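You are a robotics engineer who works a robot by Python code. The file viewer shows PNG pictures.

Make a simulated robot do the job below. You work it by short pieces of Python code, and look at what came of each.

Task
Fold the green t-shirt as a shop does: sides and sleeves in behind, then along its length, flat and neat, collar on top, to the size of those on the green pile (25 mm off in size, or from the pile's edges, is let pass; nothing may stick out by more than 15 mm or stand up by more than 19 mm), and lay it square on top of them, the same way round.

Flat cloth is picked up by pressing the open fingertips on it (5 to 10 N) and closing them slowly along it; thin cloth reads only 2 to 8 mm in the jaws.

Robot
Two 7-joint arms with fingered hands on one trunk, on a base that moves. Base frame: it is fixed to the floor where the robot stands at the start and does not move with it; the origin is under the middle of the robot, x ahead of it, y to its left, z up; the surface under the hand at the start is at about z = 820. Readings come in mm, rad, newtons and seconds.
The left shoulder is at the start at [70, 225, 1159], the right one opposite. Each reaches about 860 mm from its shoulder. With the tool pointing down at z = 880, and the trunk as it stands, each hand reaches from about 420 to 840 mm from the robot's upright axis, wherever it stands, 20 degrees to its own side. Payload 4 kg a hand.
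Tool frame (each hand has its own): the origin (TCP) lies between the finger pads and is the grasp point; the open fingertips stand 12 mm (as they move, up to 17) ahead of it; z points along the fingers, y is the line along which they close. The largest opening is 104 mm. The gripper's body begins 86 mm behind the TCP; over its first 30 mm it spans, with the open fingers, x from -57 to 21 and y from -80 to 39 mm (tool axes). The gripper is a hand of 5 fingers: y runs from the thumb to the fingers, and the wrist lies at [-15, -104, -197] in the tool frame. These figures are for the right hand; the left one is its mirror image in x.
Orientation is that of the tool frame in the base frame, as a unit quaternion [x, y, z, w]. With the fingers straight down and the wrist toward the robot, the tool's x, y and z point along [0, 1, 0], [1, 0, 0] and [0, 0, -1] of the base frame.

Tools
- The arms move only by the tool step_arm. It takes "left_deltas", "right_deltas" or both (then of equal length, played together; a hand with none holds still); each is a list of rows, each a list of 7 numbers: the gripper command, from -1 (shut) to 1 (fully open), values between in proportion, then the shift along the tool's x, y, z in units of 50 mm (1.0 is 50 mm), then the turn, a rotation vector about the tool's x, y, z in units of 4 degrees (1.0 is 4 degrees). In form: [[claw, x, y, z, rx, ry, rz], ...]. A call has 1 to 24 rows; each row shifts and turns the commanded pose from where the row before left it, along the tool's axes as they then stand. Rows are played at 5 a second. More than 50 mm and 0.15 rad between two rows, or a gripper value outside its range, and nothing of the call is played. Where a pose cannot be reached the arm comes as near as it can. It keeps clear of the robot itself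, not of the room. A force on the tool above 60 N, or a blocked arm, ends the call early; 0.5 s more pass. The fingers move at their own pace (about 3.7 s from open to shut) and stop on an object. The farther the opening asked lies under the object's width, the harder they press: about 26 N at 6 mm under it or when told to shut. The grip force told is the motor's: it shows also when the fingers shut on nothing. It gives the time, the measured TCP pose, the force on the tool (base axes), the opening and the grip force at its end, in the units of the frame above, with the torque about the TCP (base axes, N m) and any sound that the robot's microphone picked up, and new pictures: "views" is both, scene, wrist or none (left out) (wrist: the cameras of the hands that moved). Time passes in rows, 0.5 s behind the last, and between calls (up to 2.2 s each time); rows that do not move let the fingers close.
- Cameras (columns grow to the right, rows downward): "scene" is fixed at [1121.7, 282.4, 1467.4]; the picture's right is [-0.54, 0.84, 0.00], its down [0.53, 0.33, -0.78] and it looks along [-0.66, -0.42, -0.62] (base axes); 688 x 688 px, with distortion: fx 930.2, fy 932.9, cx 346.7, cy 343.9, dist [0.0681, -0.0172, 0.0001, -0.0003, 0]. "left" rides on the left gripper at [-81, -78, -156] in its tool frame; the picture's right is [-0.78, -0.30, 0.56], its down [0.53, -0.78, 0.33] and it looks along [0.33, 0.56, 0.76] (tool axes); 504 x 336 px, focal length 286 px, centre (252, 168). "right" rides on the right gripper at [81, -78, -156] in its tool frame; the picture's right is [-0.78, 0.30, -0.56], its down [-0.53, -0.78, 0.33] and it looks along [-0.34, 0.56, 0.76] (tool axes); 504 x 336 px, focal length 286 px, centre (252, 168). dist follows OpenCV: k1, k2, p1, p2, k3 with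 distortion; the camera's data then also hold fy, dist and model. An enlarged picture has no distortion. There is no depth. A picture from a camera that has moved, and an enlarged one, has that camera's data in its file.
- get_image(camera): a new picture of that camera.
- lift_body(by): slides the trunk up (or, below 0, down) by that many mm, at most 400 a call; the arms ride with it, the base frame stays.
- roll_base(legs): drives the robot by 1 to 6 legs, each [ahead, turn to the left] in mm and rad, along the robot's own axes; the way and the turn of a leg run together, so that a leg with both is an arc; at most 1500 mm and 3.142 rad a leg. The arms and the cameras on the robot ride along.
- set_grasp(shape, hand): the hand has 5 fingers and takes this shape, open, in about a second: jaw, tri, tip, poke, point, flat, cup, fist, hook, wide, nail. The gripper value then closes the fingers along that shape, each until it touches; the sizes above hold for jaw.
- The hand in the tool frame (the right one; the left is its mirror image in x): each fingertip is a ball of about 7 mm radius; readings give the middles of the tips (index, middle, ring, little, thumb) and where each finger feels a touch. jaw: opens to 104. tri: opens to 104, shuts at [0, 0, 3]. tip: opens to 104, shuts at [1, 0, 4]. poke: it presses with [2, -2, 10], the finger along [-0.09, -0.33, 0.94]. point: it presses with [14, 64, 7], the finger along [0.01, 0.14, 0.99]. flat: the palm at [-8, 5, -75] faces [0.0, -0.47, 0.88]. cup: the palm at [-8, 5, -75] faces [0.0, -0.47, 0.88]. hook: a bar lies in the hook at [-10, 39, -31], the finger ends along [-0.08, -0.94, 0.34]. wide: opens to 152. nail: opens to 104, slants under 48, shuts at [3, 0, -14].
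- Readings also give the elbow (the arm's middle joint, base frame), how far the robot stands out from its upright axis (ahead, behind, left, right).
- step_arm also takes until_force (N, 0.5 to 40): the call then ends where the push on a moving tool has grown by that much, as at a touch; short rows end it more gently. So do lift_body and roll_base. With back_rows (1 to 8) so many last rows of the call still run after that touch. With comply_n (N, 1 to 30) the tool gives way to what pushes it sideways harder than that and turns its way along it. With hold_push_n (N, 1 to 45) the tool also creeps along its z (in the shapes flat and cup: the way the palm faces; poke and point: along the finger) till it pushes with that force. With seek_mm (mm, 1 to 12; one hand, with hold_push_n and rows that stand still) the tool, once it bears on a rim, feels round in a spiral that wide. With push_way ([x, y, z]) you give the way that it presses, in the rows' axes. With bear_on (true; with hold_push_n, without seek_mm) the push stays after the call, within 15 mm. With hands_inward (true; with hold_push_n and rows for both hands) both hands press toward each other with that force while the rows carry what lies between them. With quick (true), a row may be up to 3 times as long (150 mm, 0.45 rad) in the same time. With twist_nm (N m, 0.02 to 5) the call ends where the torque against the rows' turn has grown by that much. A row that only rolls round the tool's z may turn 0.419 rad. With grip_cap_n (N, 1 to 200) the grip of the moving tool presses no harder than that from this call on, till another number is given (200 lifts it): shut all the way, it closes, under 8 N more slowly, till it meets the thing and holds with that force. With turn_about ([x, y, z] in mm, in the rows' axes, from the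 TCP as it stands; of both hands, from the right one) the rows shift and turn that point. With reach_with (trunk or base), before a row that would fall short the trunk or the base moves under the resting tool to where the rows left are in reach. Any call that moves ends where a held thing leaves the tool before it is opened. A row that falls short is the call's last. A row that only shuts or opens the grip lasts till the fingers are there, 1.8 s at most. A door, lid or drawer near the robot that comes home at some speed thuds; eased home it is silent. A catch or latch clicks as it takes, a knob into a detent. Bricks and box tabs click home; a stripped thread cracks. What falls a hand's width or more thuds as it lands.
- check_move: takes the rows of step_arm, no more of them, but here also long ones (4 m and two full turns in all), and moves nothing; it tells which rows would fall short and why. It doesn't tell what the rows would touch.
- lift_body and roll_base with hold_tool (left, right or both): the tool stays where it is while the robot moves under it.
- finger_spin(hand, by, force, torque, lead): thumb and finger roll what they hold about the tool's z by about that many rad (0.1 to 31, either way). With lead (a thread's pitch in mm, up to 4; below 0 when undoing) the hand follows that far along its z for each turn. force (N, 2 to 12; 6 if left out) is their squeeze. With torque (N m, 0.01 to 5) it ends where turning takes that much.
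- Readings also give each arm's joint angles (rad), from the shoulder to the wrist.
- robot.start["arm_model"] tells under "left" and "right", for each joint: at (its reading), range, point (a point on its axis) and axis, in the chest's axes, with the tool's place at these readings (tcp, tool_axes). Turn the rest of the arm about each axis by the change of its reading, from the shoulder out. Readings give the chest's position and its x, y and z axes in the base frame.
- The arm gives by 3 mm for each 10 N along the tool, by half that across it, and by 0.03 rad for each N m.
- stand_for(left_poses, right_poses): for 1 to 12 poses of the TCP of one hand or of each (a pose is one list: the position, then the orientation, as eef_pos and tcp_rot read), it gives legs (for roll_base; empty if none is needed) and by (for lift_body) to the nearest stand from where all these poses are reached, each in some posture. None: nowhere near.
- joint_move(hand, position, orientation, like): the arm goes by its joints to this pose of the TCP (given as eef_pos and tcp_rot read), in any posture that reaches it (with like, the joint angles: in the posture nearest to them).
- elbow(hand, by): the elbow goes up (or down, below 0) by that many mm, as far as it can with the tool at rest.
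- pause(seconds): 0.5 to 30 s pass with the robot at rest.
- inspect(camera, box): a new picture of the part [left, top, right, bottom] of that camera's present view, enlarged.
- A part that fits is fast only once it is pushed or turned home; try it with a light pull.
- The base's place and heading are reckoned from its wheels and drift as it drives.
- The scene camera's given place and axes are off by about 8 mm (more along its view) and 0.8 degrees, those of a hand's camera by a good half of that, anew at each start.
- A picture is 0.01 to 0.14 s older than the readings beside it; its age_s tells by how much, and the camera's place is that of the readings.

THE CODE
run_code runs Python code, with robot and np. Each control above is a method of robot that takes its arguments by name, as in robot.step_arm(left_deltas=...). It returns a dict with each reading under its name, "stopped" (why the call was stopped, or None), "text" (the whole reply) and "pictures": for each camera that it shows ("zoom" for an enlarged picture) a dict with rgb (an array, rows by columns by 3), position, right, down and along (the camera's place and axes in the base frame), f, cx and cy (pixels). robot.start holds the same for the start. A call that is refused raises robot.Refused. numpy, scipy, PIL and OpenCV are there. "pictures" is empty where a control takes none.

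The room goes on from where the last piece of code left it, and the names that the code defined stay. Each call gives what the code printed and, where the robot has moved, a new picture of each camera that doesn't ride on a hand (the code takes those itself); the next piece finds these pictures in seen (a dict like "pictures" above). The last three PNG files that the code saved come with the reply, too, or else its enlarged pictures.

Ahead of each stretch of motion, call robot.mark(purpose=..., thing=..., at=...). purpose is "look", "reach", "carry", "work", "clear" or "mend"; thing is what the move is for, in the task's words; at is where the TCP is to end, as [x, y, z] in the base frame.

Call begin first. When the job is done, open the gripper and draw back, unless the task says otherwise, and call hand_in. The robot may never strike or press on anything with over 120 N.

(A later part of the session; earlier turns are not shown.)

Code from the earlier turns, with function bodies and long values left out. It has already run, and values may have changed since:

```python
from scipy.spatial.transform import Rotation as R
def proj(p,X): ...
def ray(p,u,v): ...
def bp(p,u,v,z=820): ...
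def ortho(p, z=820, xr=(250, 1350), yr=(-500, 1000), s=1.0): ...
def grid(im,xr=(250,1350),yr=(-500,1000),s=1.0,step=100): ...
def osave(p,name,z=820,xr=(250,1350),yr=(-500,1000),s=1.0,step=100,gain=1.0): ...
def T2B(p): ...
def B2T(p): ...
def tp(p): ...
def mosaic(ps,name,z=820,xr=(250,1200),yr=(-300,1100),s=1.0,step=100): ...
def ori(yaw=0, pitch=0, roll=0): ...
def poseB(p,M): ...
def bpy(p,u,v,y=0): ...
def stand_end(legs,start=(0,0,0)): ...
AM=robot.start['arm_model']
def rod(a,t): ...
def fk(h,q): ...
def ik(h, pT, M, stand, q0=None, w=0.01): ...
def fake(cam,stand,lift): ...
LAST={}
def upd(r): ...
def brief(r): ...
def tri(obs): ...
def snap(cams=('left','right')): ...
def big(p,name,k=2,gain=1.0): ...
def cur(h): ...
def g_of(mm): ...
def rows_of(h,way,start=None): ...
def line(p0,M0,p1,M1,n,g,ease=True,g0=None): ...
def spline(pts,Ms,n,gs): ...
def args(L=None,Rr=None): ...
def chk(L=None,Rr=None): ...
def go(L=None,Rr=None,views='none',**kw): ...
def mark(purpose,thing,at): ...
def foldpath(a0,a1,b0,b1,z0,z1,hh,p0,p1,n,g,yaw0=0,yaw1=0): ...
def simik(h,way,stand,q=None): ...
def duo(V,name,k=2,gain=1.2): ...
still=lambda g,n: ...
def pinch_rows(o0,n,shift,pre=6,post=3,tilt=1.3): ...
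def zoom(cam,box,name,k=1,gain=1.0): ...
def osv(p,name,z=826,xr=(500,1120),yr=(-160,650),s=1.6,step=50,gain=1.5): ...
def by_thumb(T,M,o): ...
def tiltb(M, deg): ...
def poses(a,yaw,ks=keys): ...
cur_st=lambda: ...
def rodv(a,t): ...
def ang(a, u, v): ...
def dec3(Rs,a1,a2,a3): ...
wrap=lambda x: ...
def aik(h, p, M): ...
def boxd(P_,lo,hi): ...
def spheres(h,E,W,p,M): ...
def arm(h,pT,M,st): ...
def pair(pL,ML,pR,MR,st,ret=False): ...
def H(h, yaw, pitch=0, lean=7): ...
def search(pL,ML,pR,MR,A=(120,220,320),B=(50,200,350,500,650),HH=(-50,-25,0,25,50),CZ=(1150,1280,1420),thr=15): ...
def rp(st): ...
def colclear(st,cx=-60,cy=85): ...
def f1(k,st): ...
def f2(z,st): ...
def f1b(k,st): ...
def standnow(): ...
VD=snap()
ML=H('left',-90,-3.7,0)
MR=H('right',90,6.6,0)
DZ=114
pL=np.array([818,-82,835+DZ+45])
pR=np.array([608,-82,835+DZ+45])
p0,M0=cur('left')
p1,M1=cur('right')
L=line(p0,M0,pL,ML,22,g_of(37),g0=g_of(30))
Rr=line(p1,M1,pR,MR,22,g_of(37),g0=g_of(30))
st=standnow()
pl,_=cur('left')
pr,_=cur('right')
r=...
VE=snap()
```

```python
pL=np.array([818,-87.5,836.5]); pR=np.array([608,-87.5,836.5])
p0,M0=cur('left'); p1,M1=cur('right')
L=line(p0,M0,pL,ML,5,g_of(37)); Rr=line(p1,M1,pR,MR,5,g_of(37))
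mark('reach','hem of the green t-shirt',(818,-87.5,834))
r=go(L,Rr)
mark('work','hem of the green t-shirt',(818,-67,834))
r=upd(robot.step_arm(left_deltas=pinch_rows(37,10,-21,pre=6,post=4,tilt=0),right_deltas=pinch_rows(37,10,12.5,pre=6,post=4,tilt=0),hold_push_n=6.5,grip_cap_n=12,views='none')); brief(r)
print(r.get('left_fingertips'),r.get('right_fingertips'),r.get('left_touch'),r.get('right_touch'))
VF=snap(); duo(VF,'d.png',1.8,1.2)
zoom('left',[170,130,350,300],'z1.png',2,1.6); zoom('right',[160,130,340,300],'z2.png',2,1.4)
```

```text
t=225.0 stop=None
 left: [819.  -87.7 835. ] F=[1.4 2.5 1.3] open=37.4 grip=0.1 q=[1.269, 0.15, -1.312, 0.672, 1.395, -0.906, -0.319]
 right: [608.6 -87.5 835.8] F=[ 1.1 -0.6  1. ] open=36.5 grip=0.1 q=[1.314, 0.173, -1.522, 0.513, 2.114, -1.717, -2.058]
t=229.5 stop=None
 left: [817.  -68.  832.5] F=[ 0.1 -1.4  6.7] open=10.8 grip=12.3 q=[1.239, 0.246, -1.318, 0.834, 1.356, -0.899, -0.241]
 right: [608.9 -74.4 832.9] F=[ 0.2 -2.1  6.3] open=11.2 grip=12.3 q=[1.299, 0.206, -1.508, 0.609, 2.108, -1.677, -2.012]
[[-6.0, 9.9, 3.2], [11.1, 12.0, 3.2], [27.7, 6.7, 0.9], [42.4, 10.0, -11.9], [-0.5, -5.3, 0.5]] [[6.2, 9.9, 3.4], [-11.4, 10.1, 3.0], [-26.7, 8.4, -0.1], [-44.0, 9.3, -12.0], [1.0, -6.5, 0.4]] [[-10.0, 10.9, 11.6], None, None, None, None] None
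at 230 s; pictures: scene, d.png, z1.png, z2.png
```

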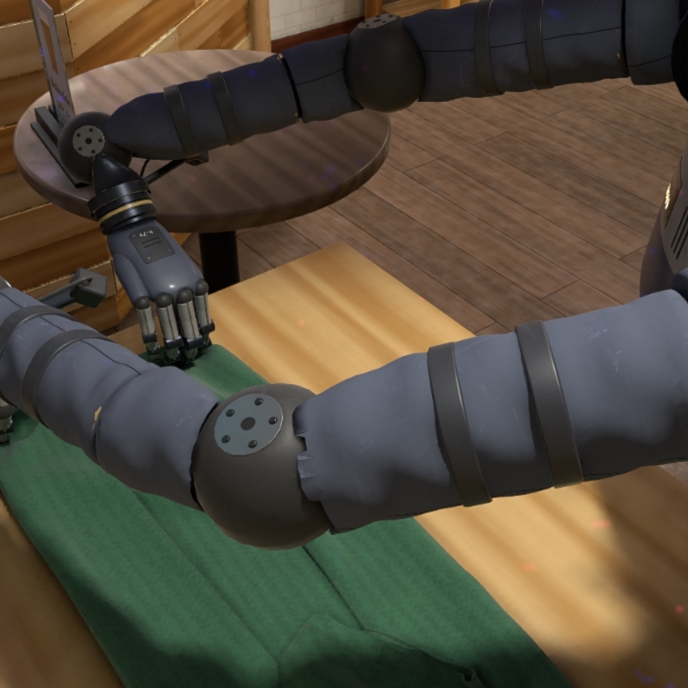

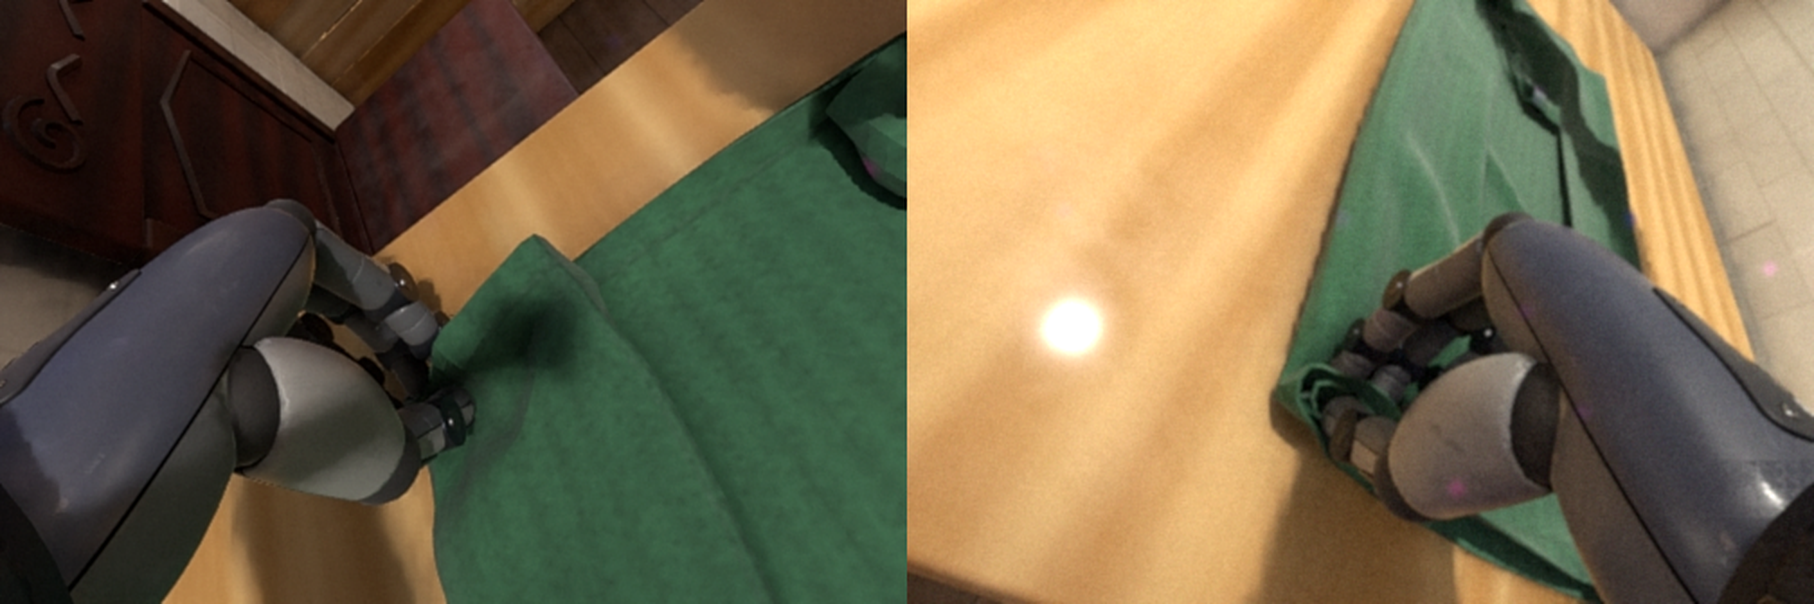

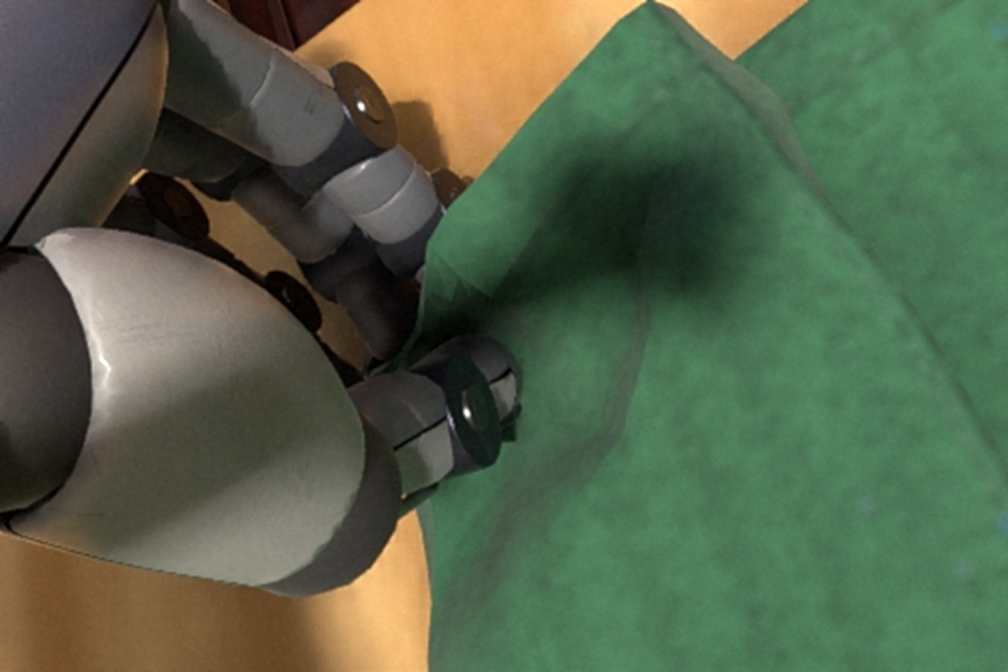

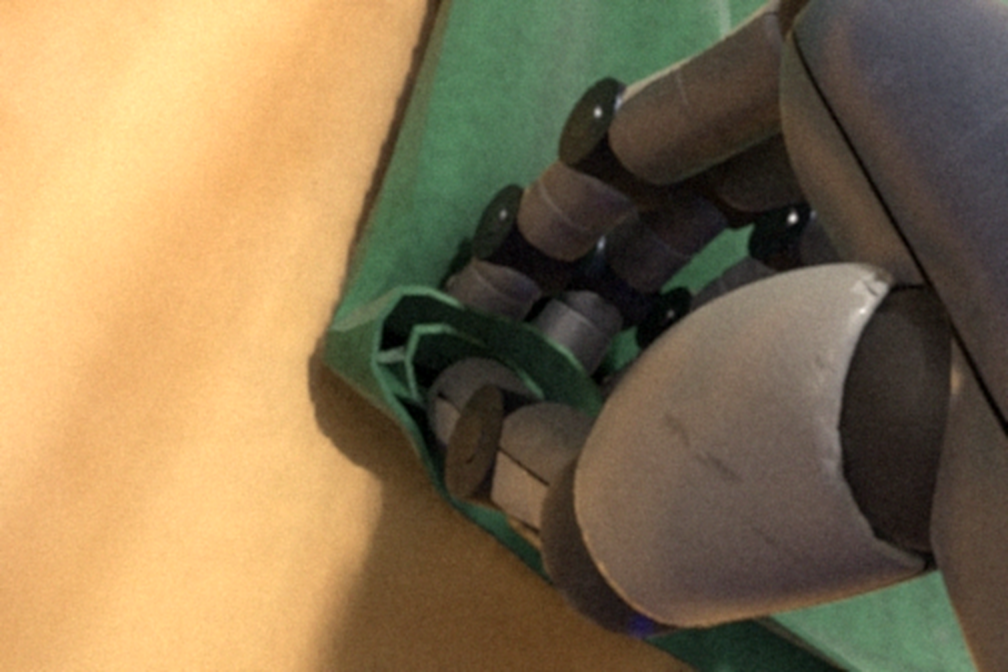

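```python
def tips(h):
    p,M=cur(h); return np.round([p+M@np.array(t) for t in LAST[h+'_fingertips']],1)
print(tips('right')); print(tips('left'))
def pitch_for(o,dh,cap=24):
    s=o+15.5; dz=np.interp(s,[16,25,35,55],[2.9,1.6,1.2,0.9])
    return float(min(cap,np.degrees(np.arcsin(min(0.99,(dh+dz)/s)))))
def by_finger(F,M,o): return np.asarray(F,float)-M@np.array([0,max(9.9,o/2+7.3),3.4])
F=np.array([608.5,-61.0,832.2])
o0=40
Mo=H('right',90,pitch_for(o0,5.5),0)
p1,M1=cur('right')
way=[]
for o,dz in [(12,1.5),(17,3),(22,4),(27,4),(32,4),(36,4),(40,4),(40,3),(40,1)]:
    way.append((by_finger(F+[0,0,dz],Mo,o),Mo,g_of(o)))
mark('mend','hem of the green t-shirt',way[-1][0])
r=go(None,way)
r=upd(robot.step_arm(right_deltas=still(g_of(40),5),hold_push_n=6.5,views='none')); brief(r)
print(tips('right'),r.get('right_touch'))
z=zoom('right',[160,130,340,300],'z2.png',2,1.4)
osv(z,'o2.png',823,(560,680),(-140,-20),6,10,1.3)
```

```text
[[602.7 -64.2 830.6]
 [620.3 -64.1 831.2]
 [635.6 -66.2 834.1]
 [652.8 -66.7 846.2]
 [607.9 -80.8 831.7]]
[[811.1 -77.7 828.8]
 [828.2 -79.7 828.7]
 [844.8 -74.5 831.3]
 [859.5 -78.4 843.9]
 [816.5 -62.6 832.3]]
t=232.1 stop=None
 left: [817.6 -67.4 832.5] F=[ 1.3 -2.2  5.5] open=9.5 grip=12.0 q=[1.239, 0.246, -1.319, 0.833, 1.354, -0.899, -0.239]
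 right: [608.1 -87.5 835.9] F=[ 0.8  0.7 10. ] open=41.5 grip=0.1 q=[1.311, 0.161, -1.506, 0.49, 2.093, -1.726, -2.066]
t=233.5 stop=None
 left: [817.6 -67.5 832.5] F=[ 0.9 -1.7  6.1] open=9.5 grip=11.6 q=[1.239, 0.246, -1.319, 0.833, 1.354, -0.901, -0.239]
 right: [608.  -89.  835.9] F=[-0.1 -0.4  5.6] open=40.4 grip=0.1 q=[1.311, 0.155, -1.504, 0.476, 2.091, -1.733, -2.073]
[[ 602.   -61.5  834.8]
 [ 618.7  -62.5  834.8]
 [ 634.6  -62.1  838.7]
 [ 651.1  -60.6  850.3]
 [ 608.4 -115.9  830.4]] None
at 234 s; pictures: scene, z2.png, o2.png
```

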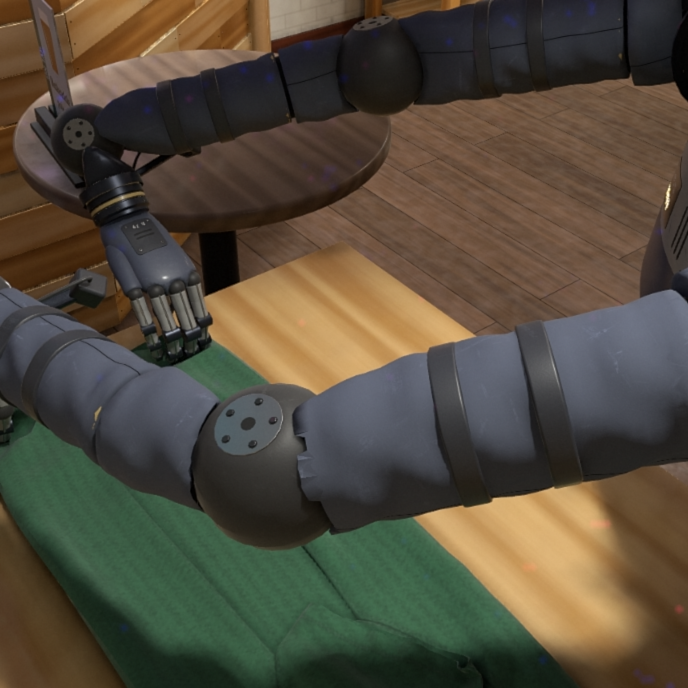

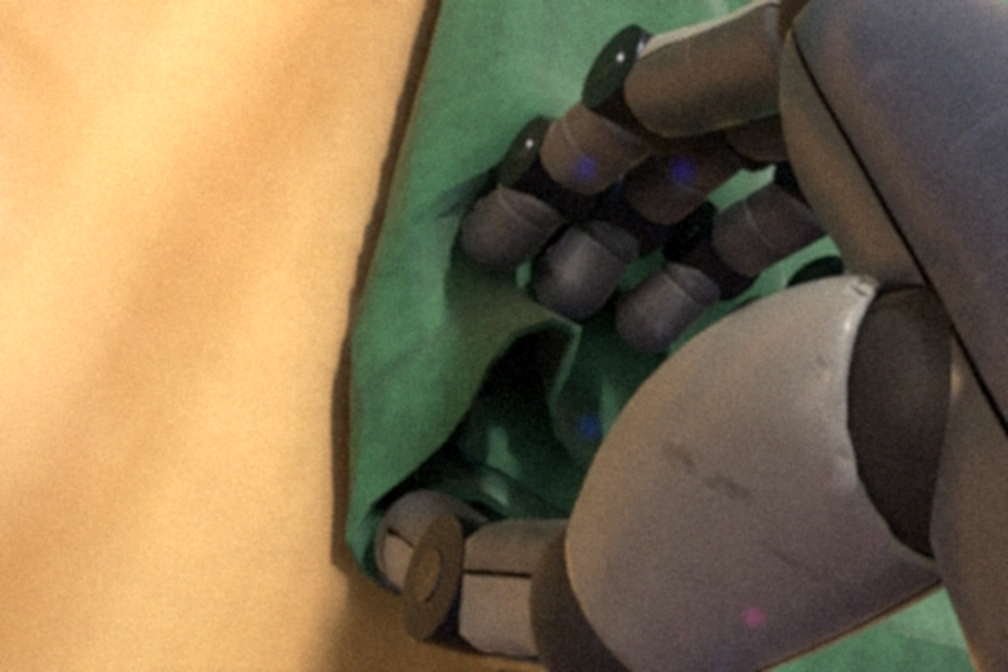

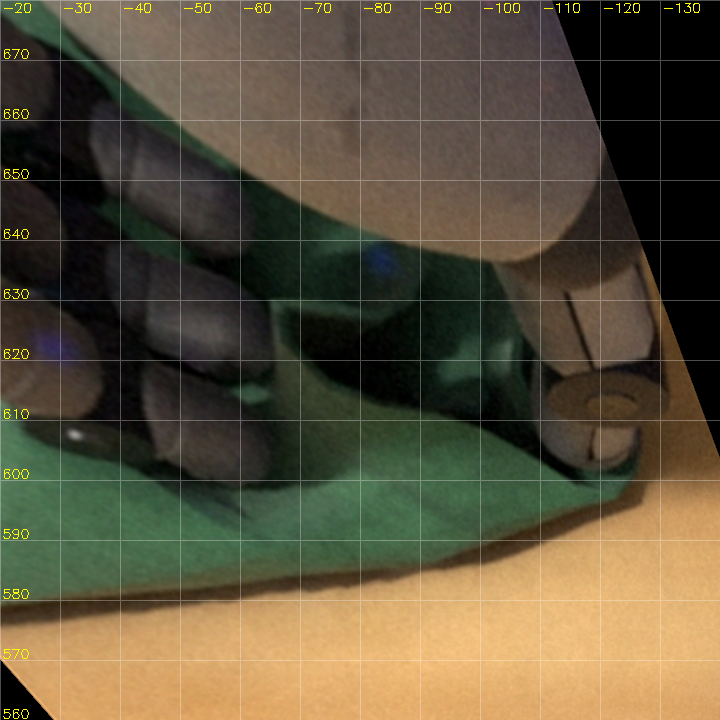

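```python
p1,M1=cur('right')
way=line(p1,M1,p1+[0,-4,24],M1,4,g_of(44),g0=g_of(40))
mark('mend','hem of the green t-shirt',way[-1][0])
r=go(None,way)
z=zoom('right',[140,110,380,336],'z2.png',2,1.4)
osv(z,'o2.png',823,(560,720),(-160,0),5,10,1.3)
V=snap(); duo(V,'d.png',1.8,1.2)
```

```text
t=235.4 stop=None
 left: [817.7 -67.7 832.4] F=[ 0.8 -0.7  6.8] open=9.5 grip=12.3 q=[1.239, 0.246, -1.319, 0.834, 1.354, -0.901, -0.239]
 right: [607.6 -93.  856.6] F=[ 0.4 -0.9  1.2] open=43.5 grip=0.0 q=[1.337, 0.178, -1.484, 0.511, 2.089, -1.759, -2.039]
at 235 s; pictures: scene, z2.png, o2.png, d.png
```

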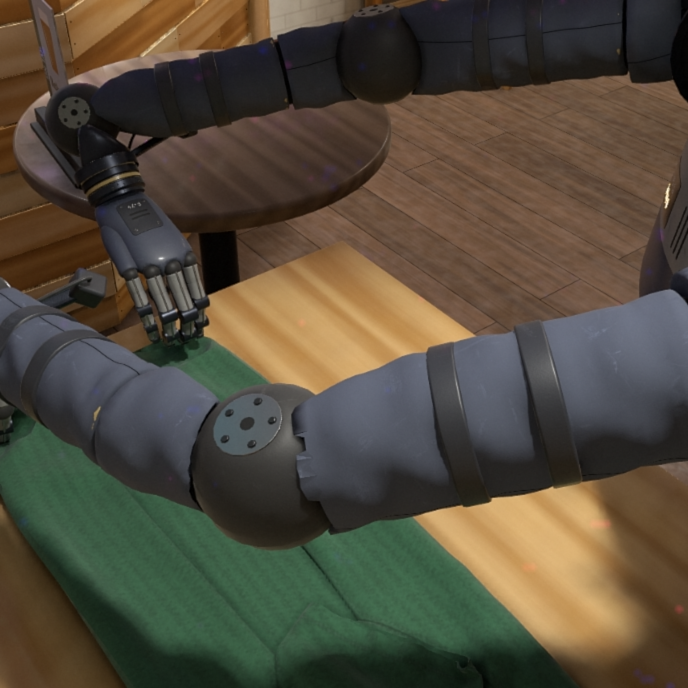

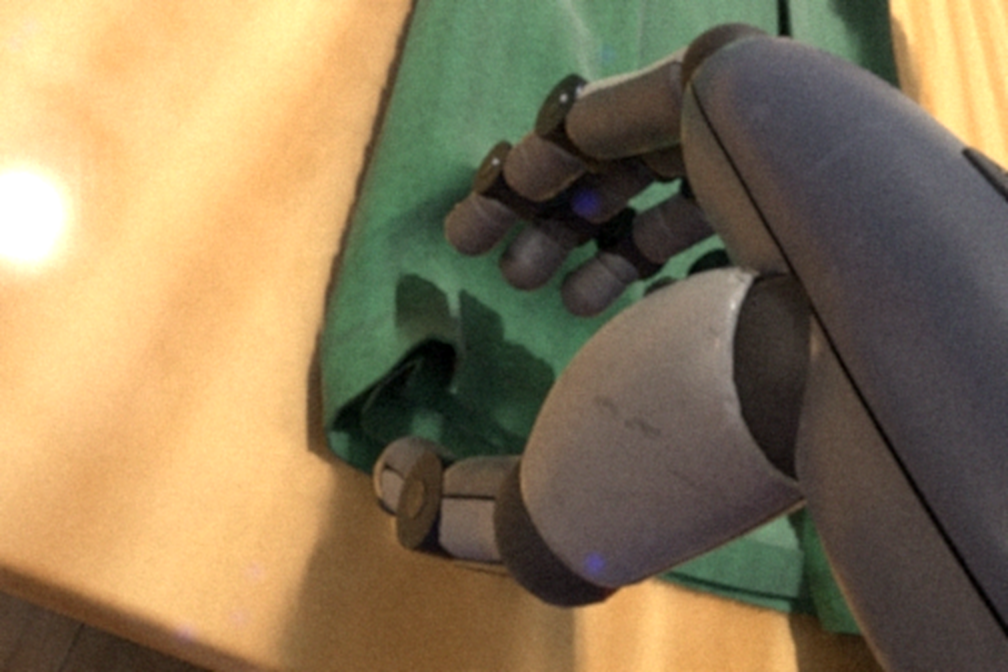

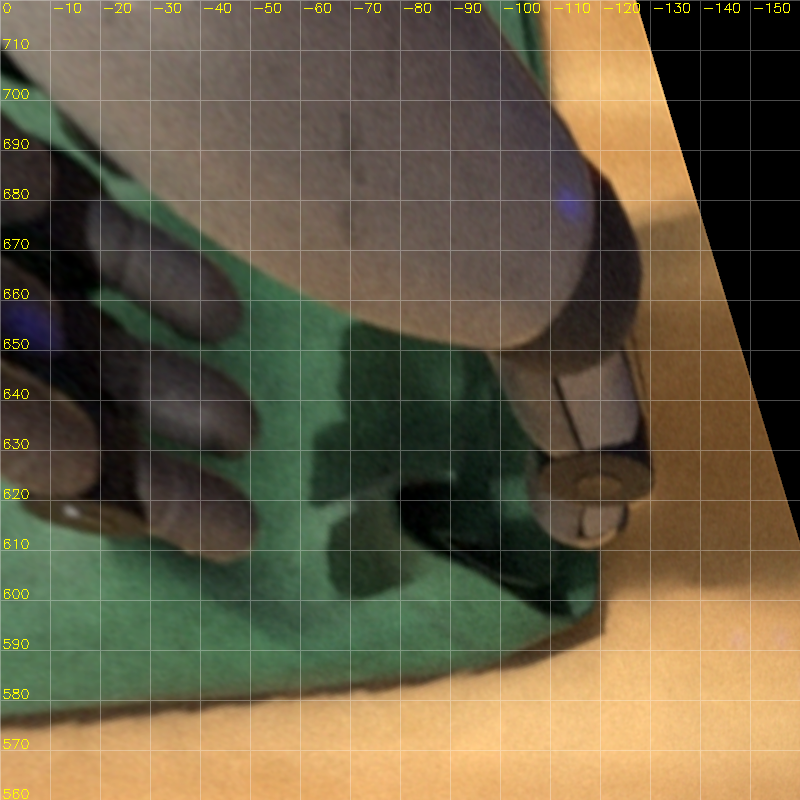

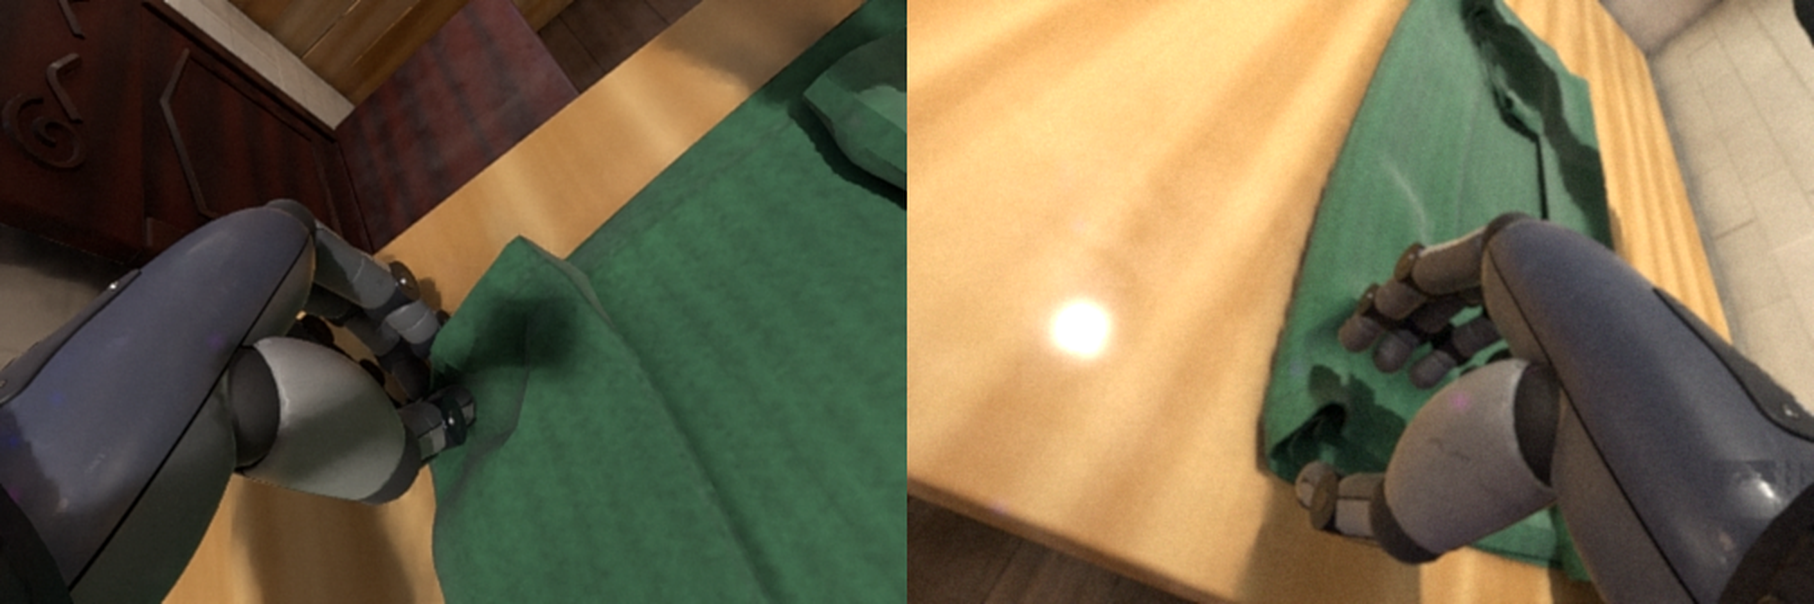

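```python
o0=42
Mo=H('right',90,pitch_for(o0,5.5),0)
F=np.array([614,-74.0,833.5])
p1,M1=cur('right')
way=line(p1,M1,by_finger(F,Mo,o0),Mo,4,g_of(o0),g0=g_of(44))
mark('mend','hem of the green t-shirt',way[-1][0])
r=go(None,way)
r=upd(robot.step_arm(right_deltas=still(g_of(o0),4),hold_push_n=6.5,views='none')); brief(r)
print(tips('right'),r.get('right_touch'))
z=zoom('right',[160,130,340,300],'z2.png',2,1.4)
```

```text
t=241.1 stop=None
 left: [817.5 -67.7 832.4] F=[ 1.3 -1.1  7.2] open=9.5 grip=11.9 q=[1.244, 0.25, -1.319, 0.841, 1.354, -0.908, -0.234]
 right: [ 613.5 -100.5  835. ] F=[ 0.1 -2.4  2.6] open=42.0 grip=0.0 q=[1.311, -0.073, 0.227, 0.052, 0.307, -1.885, -2.299]
t=241.8 stop=None
 left: [817.6 -67.5 832.4] F=[ 0.8 -1.3  6.5] open=9.5 grip=12.1 q=[1.244, 0.25, -1.319, 0.843, 1.354, -0.908, -0.234]
 right: [ 613.6 -101.   834.8] F=[ 0.7 -1.4  3.3] open=42.1 grip=0.0 q=[1.293, -0.075, 0.225, 0.089, 0.312, -1.902, -2.292]
[[ 607.5  -72.4  833.7]
 [ 624.2  -72.5  834.2]
 [ 640.5  -72.7  837.6]
 [ 656.1  -72.2  850.2]
 [ 613.8 -128.5  828.7]] [None, None, None, None, [4.1, -32.1, 12.5]]
at 242 s; pictures: scene, z2.png
```

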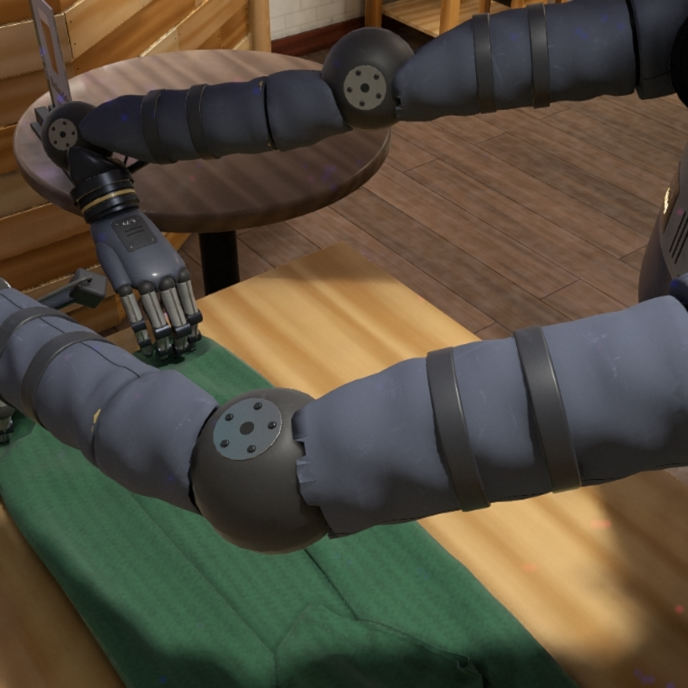

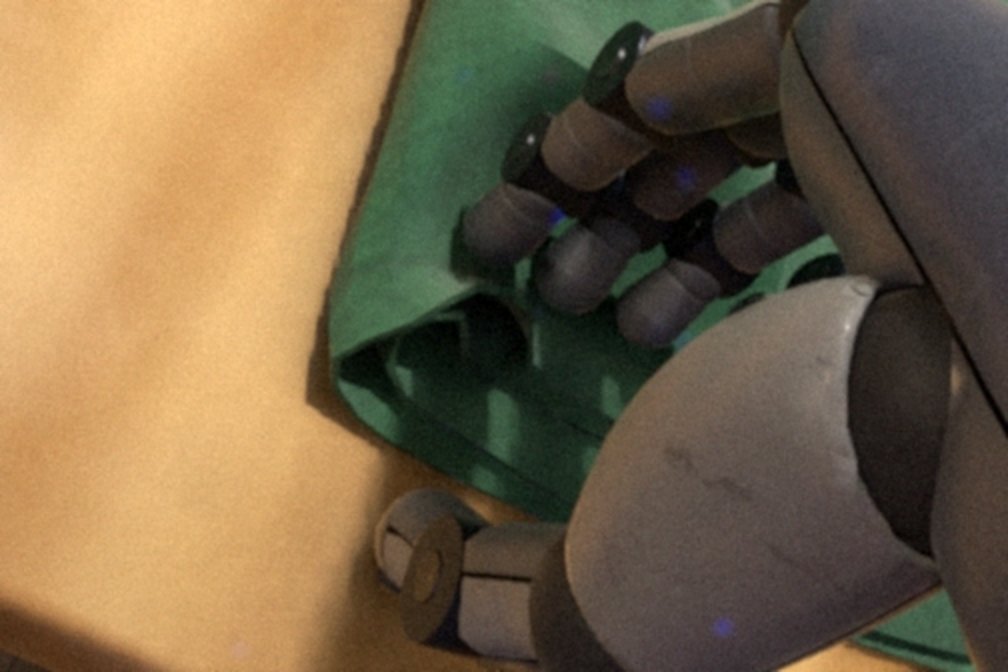

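```python
mark('mend','hem of the green t-shirt',cur('right')[0])
r=upd(robot.roll_base(legs=[[35,0.105]],hold_tool='both')); brief(r); print(standnow())
print(tips('right'),r.get('right_touch')); print(tips('left'),r.get('left_touch')); print(B2T(r['right_elbow']),B2T(r['left_elbow']))
z=zoom('right',[160,130,340,300],'z2.png',2,1.4)
z=zoom('left',[170,130,350,300],'z1.png',2,1.6)
```

```text
t=245.7 stop=None
 left: [817.4 -67.3 832.4] F=[1.4 1.5 7.5] open=9.5 grip=11.9 q=[1.243, 0.246, -1.314, 0.843, 1.361, -0.909, -0.241]
 right: [ 613.  -100.9  835. ] F=[ 0.4 -1.4  2.1] open=42.7 grip=0.0 q=[1.175, -0.099, 0.234, 0.34, 0.309, -2.025, -2.248]
(286.4, 402.0, -46.2, 1167.6)
[[ 607.1  -72.3  833.8]
 [ 623.8  -72.4  834.3]
 [ 640.1  -72.7  837.6]
 [ 655.6  -72.2  850.3]
 [ 612.9 -129.8  829.5]] [None, None, None, None, [4.1, -33.1, 11.6]]
[[811.4 -77.  828.7]
 [828.5 -79.1 828.5]
 [844.  -73.9 832. ]
 [859.5 -76.6 843.2]
 [817.  -62.5 832.5]] [[-10.5, 11.6, 11.0], None, None, None, None]
[ 408.39  -10.99 1059.  ] [ 756.69  324.37 1068.  ]
at 246 s; pictures: scene, z2.png, z1.png
```

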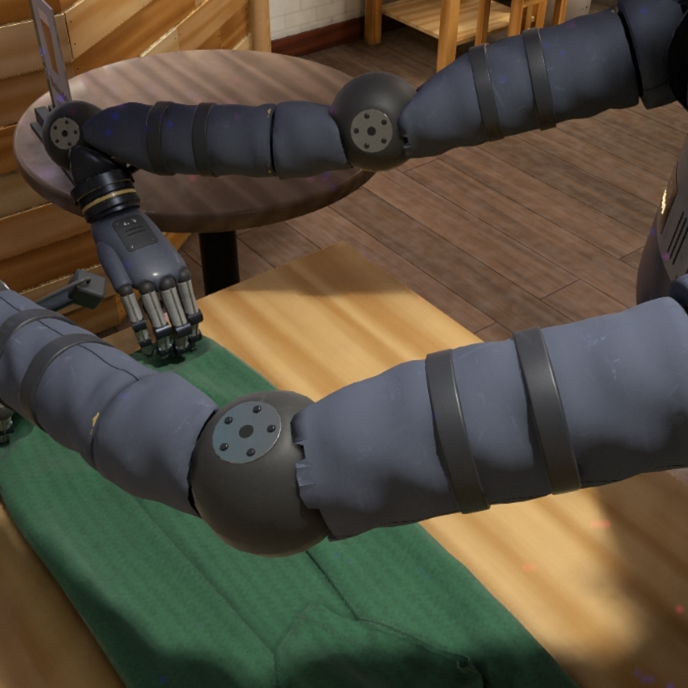

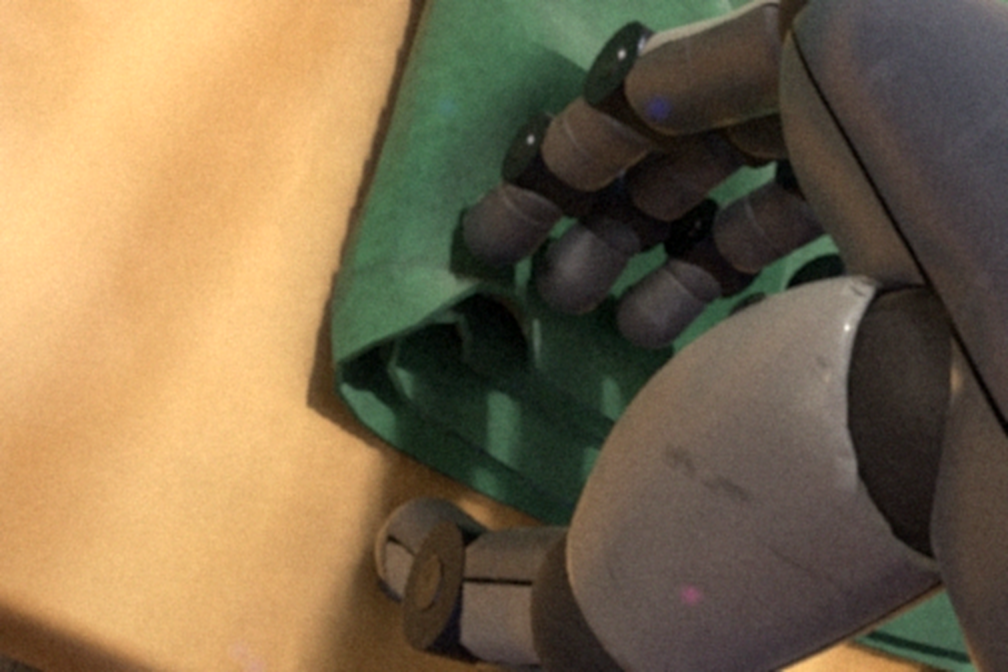

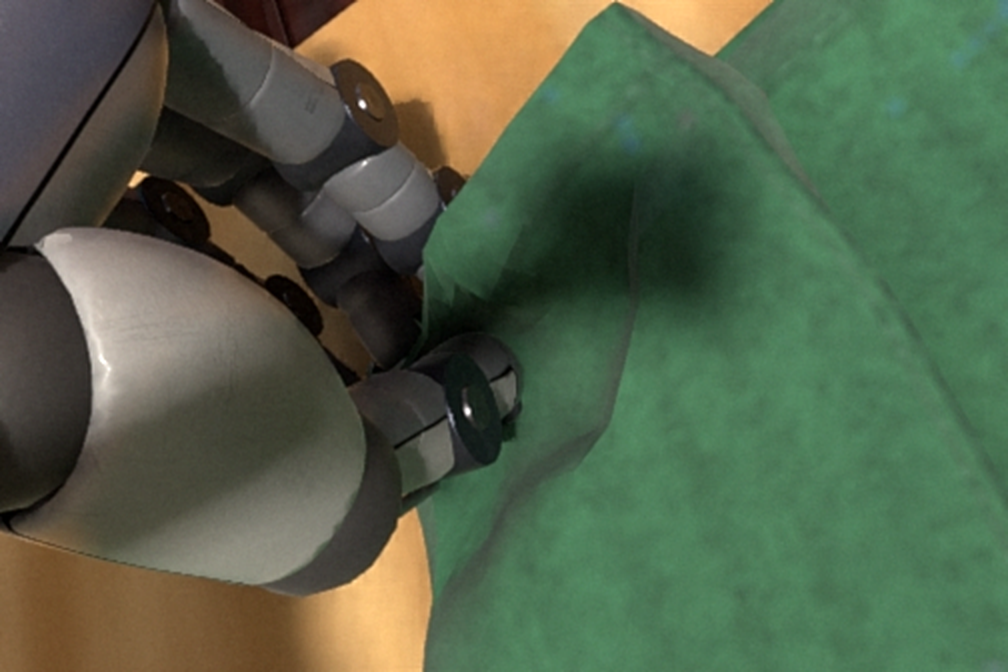

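```python
print(r['text'])
def sols(h,pT,M,st):
    Rz=R.from_euler('z',st[2],degrees=True).as_matrix(); o=np.array([st[0],st[1],st[3]],float)
    s=aik(h,Rz.T@(np.asarray(pT,float)-o),Rz.T@M)
    if s is None: return None
    return s[0], s[1]@Rz.T+o
p1,M1=cur('right')
s=sols('right',p1,M1,standnow())
if s is not None:
    for q,e in zip(*s): print(np.round(q,2),np.round(e))
```

```text
time_s: 245.7
left_eef_pos: [745.1, -342.8, 832.4]
left_tcp_rot: [0.985, -0.173, 0.001, -0.027]
left_wrist_force: [1.8, 0.9, 7.5]
left_wrist_torque: [-0.28, 0.28, 0.13]
left_opening: 9.5
left_gripper_force: 11.9
left_shape: jaw
left_fingertips: [[-6.0, 9.9, 3.2], [11.1, 12.0, 3.2], [26.6, 6.7, -0.2], [42.0, 8.8, -11.6], [-0.4, -4.8, 0.2]]
left_touch: [[-10.5, 11.6, 11.0], -, -, -, -]
left_joint angles: [1.243, 0.246, -1.314, 0.843, 1.361, -0.909, -0.241]
left_elbow: [822.0, 46.0, 1068.0]
right_eef_pos: [541.5, -304.5, 835.0]
right_tcp_rot: [0.173, 0.984, 0.052, 0.01]
right_wrist_force: [-0.1, -1.5, 2.1]
right_wrist_torque: [0.3, -0.1, -0.09]
right_opening: 42.7
right_gripper_force: 0.0
right_shape: jaw
right_fingertips: [[5.9, 28.4, 4.2], [-10.8, 28.3, 3.7], [-27.1, 28.3, 0.4], [-42.7, 30.1, -12.1], [0.1, -29.3, 2.4]]
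right_touch: [-, -, -, -, [4.1, -33.1, 11.6]]
right_joint angles: [1.175, -0.099, 0.234, 0.34, 0.309, -2.025, -2.248]
right_elbow: [380.0, -150.0, 1059.0]
trunk travel left (down, up): [-663.0, 277.0]
robot x, y, heading: [406.6, 279.8, -1.155]
stands out: [770.0, 270.0, 360.0, 310.0]
chest position: [407.2, 279.0, 1167.6]
chest axes: [[0.4014, -0.9159, 0.0014], [0.9159, 0.4014, -0.0001], [-0.0004, 0.0014, 1.0]]
cut short: leg 1
at 246 s; pictures: none, as the robot has not moved
```

```python
def close_way(h,F,o0,dh,cap,yaw,n=11,post=3,lean=0):
    way=[]
    for i in range(1,n+1):
        o=o0*(1-i/n); M=H(h,yaw,pitch_for(max(o,2),dh,cap),lean)
        s=max(o,2)+15.5; dz=np.interp(s,[16,25,35,55],[2.9,1.6,1.2,0.9]); pr=np.radians(pitch_for(max(o,2),dh,cap))
        hdiff=s*np.sin(pr)-dz
        way.append((by_finger(F+[0,0,hdiff-dh],M,o),M,g_of(o)))
    way+= [(way[-1][0],way[-1][1],-1.0)]*post
    return way
F=np.array([613.5,-72.4,833.8])
for cap in (8,12,16,22):
    w=close_way('right',F,42,5.5,cap,90)
    print(cap,np.round(w[-1][0],1)); chk(None,w)
```

```text
8 [613.5 -82.7 830. ]
every row is in reach
right fingertips at the last pose, as now bent (base frame): [[552.0, -259.0, 830.0], [568.0, -265.0, 830.0], [583.0, -271.0, 834.0], [598.0, -276.0, 846.0], [538.0, -314.0, 823.0]]
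12 [613.5 -82.8 830.5]
every row is in reach
right fingertips at the last pose, as now bent (base frame): [[552.0, -259.0, 832.0], [568.0, -265.0, 832.0], [583.0, -271.0, 836.0], [598.0, -277.0, 848.0], [538.0, -314.0, 821.0]]
16 [613.5 -82.9 831. ]
every row is in reach
right fingertips at the last pose, as now bent (base frame): [[552.0, -260.0, 835.0], [568.0, -265.0, 835.0], [582.0, -272.0, 839.0], [597.0, -279.0, 851.0], [539.0, -313.0, 820.0]]
22 [613.5 -82.9 831.6]
right hand would fall short: row 9, 10 (row 9: the arm is stretched; short by 1.0 mm and 0.052 rad; no clear posture reaches the last pose from here; it does with the base 100.0 mm ahead and 0.0 to the left; it does with the tool turned by [-0.489, 0.175, 0.0] rad about the base axes; with reach_with the robot looks for a place from which the rows are in reach)
right fingertips at the last pose, as now bent (base frame): [[552.0, -260.0, 838.0], [568.0, -266.0, 838.0], [582.0, -273.0, 842.0], [596.0, -281.0, 854.0], [539.0, -312.0, 818.0]]
at 246 s; pictures: scene
```

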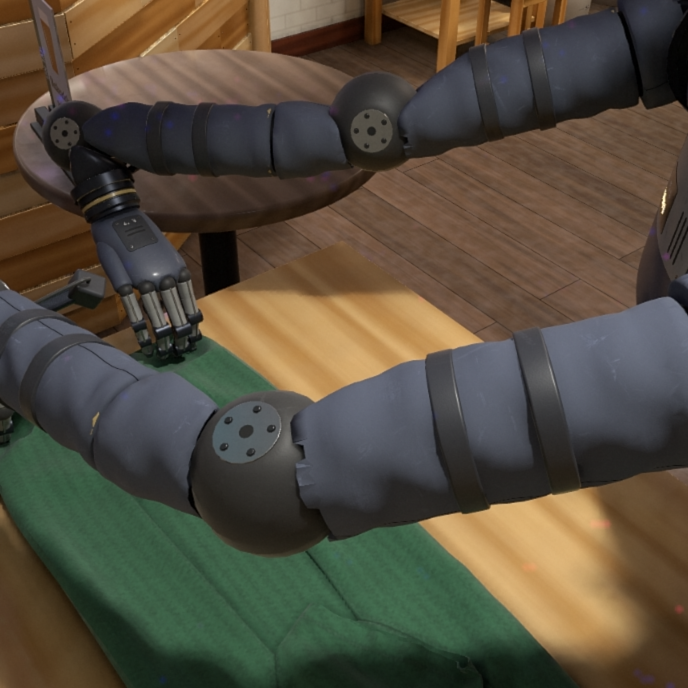

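```python
def close_way2(h,F,o0,dh,cap,yaw,n=11,post=3,lean0=0,lean1=0,pre=2):
    way=[]
    for i in range(-pre+1,n+1):
        o=o0*(1-max(i,0)/n); le=np.interp(i,[-pre,3],[lean0,lean1]); p=pitch_for(max(o,2),dh,cap); M=H(h,yaw,p,le)
        s=max(o,2)+15.5; dz=np.interp(s,[16,25,35,55],[2.9,1.6,1.2,0.9]); hdiff=s*np.sin(np.radians(p))-dz
        way.append((by_finger(F+[0,0,hdiff-dh],M,o),M,g_of(o)))
    way+= [(way[-1][0],way[-1][1],-1.0)]*post
    return way
w=close_way2('right',F,42,5.5,15,90,lean1=-7)
txt=robot.check_move(**args(None,w))['text']; print(txt)
st=standnow()
for k in (1,4,8,12): 
    s=sols('right',w[k][0],w[k][1],st); print(k,None if s is None else (len(s[0]),np.round(s[0][:,3].mean(),2),np.round(s[0][:,2].min(),2),np.round(s[0][:,2].max(),2)))
if 'every row' in txt:
    mark('mend','hem of the green t-shirt',w[-1][0])
    r=go(None,w,hold_push_n=6)
    print(tips('right'),r.get('right_touch'),r['right_fingertips'],[k for k in r if 'reach' in k or 'short' in k])
    z=zoom('right',[160,130,340,300],'z2.png',2,1.4)
```

```text
every row is in reach
right fingertips at the last pose, as now bent (base frame): [[552.0, -259.0, 834.0], [568.0, -266.0, 835.0], [582.0, -272.0, 841.0], [595.0, -279.0, 855.0], [538.0, -313.0, 820.0]]
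1 (48, np.float64(0.46), np.float64(-2.4), np.float64(2.44))
4 (47, np.float64(0.6), np.float64(-2.43), np.float64(2.43))
8 (43, np.float64(0.49), np.float64(-2.4), np.float64(2.45))
12 (41, np.float64(0.43), np.float64(-2.48), np.float64(2.46))
t=246.1 stop=None
 left: [817.8 -68.  832.7] F=[-0.8  2.9  2.7] open=9.4 grip=12.5 q=[1.243, 0.25, -1.312, 0.848, 1.36, -0.909, -0.237]
 right: [ 613.7 -101.3  834.9] F=[-0.7 -1.1  2.5] open=42.7 grip=0.1 q=[1.175, -0.099, 0.234, 0.342, 0.311, -2.026, -2.246]
[[ 607.7  -72.6  833.8]
 [ 624.4  -72.8  834.3]
 [ 640.7  -73.1  837.5]
 [ 656.4  -72.7  850.1]
 [ 613.6 -130.2  829.4]] [None, None, None, None, [4.0, -33.0, 11.8]] [[5.9, 28.4, 4.2], [-10.8, 28.3, 3.7], [-27.1, 28.3, 0.4], [-42.7, 30.1, -12.1], [0.1, -29.3, 2.4]] ['right hand out of reach, approached as far as the arm can']
at 246 s; pictures: scene, z2.png
```

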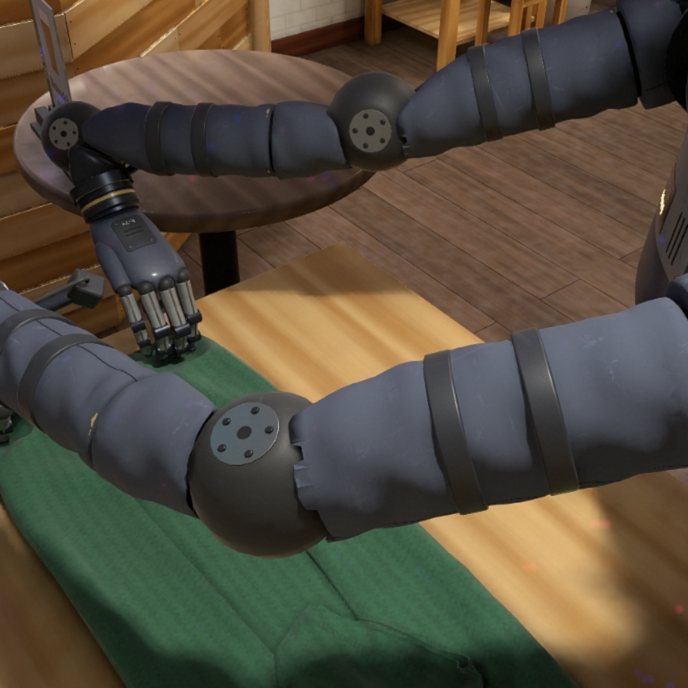

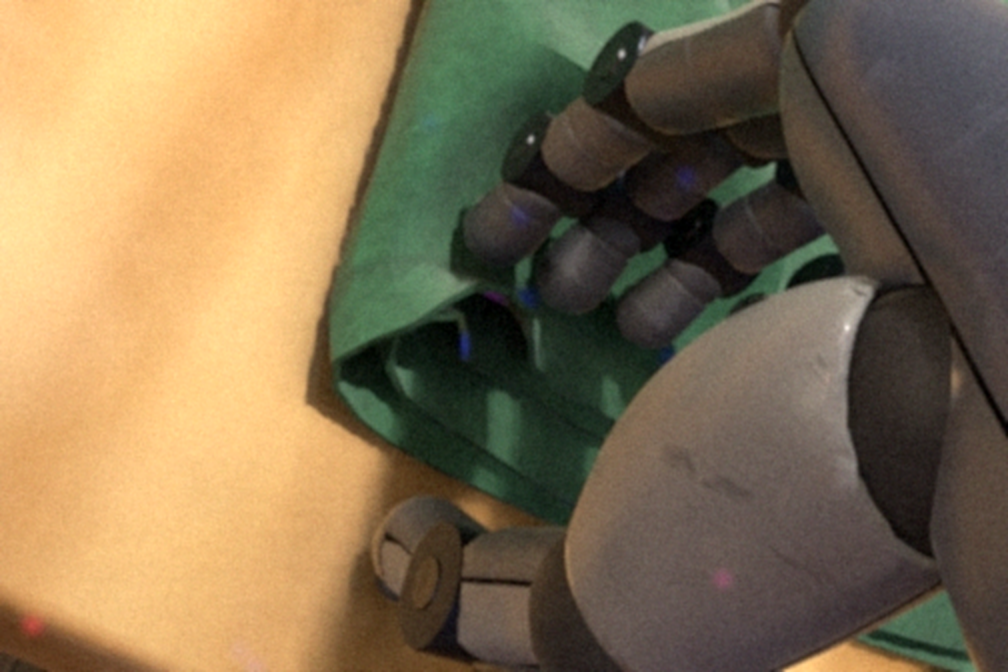

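```python
print(r['right hand out of reach, approached as far as the arm can'])
p1,M1=cur('right')
Mo=H('right',90,pitch_for(42,5.5),-7)
way=line(p1,M1,by_finger(F+[0,0,4],Mo,42),Mo,3,g_of(42))
chk(None,way)
mark('mend','hem of the green t-shirt',way[-1][0])
r=go(None,way)
print(tips('right'),r.get('right_touch'),B2T(r['right_elbow']),[(k,r[k]) for k in r if 'reach' in k or 'short' in k])
z=zoom('right',[160,130,340,300],'z2.png',2,1.4)
```

```text
row 1 (row 1: joint 6 at its end (1 is at the shoulder); short by 1.0 mm and 0.017 rad)
every row is in reach
right fingertips at the last pose, as now bent (base frame): [[545.0, -276.0, 836.0], [561.0, -282.0, 839.0], [575.0, -288.0, 844.0], [589.0, -292.0, 858.0], [531.0, -331.0, 832.0]]
t=247.1 stop=None
 left: [817.7 -68.  832.8] F=[0.  2.6 1.5] open=9.4 grip=11.7 q=[1.241, 0.248, -1.312, 0.846, 1.358, -0.909, -0.239]
 right: [ 612.2 -101.2  837.9] F=[ 0.2 -1.1 -0.2] open=41.4 grip=0.0 q=[1.031, 0.059, -0.295, 0.651, 0.993, -2.0, -2.094]
[[ 606.9  -72.4  836.1]
 [ 623.4  -72.8  838.6]
 [ 639.2  -73.4  843.8]
 [ 653.1  -73.1  858.2]
 [ 611.8 -130.6  831.5]] None [ 366.44  -27.32 1016.  ] []
at 247 s; pictures: scene, z2.png
```

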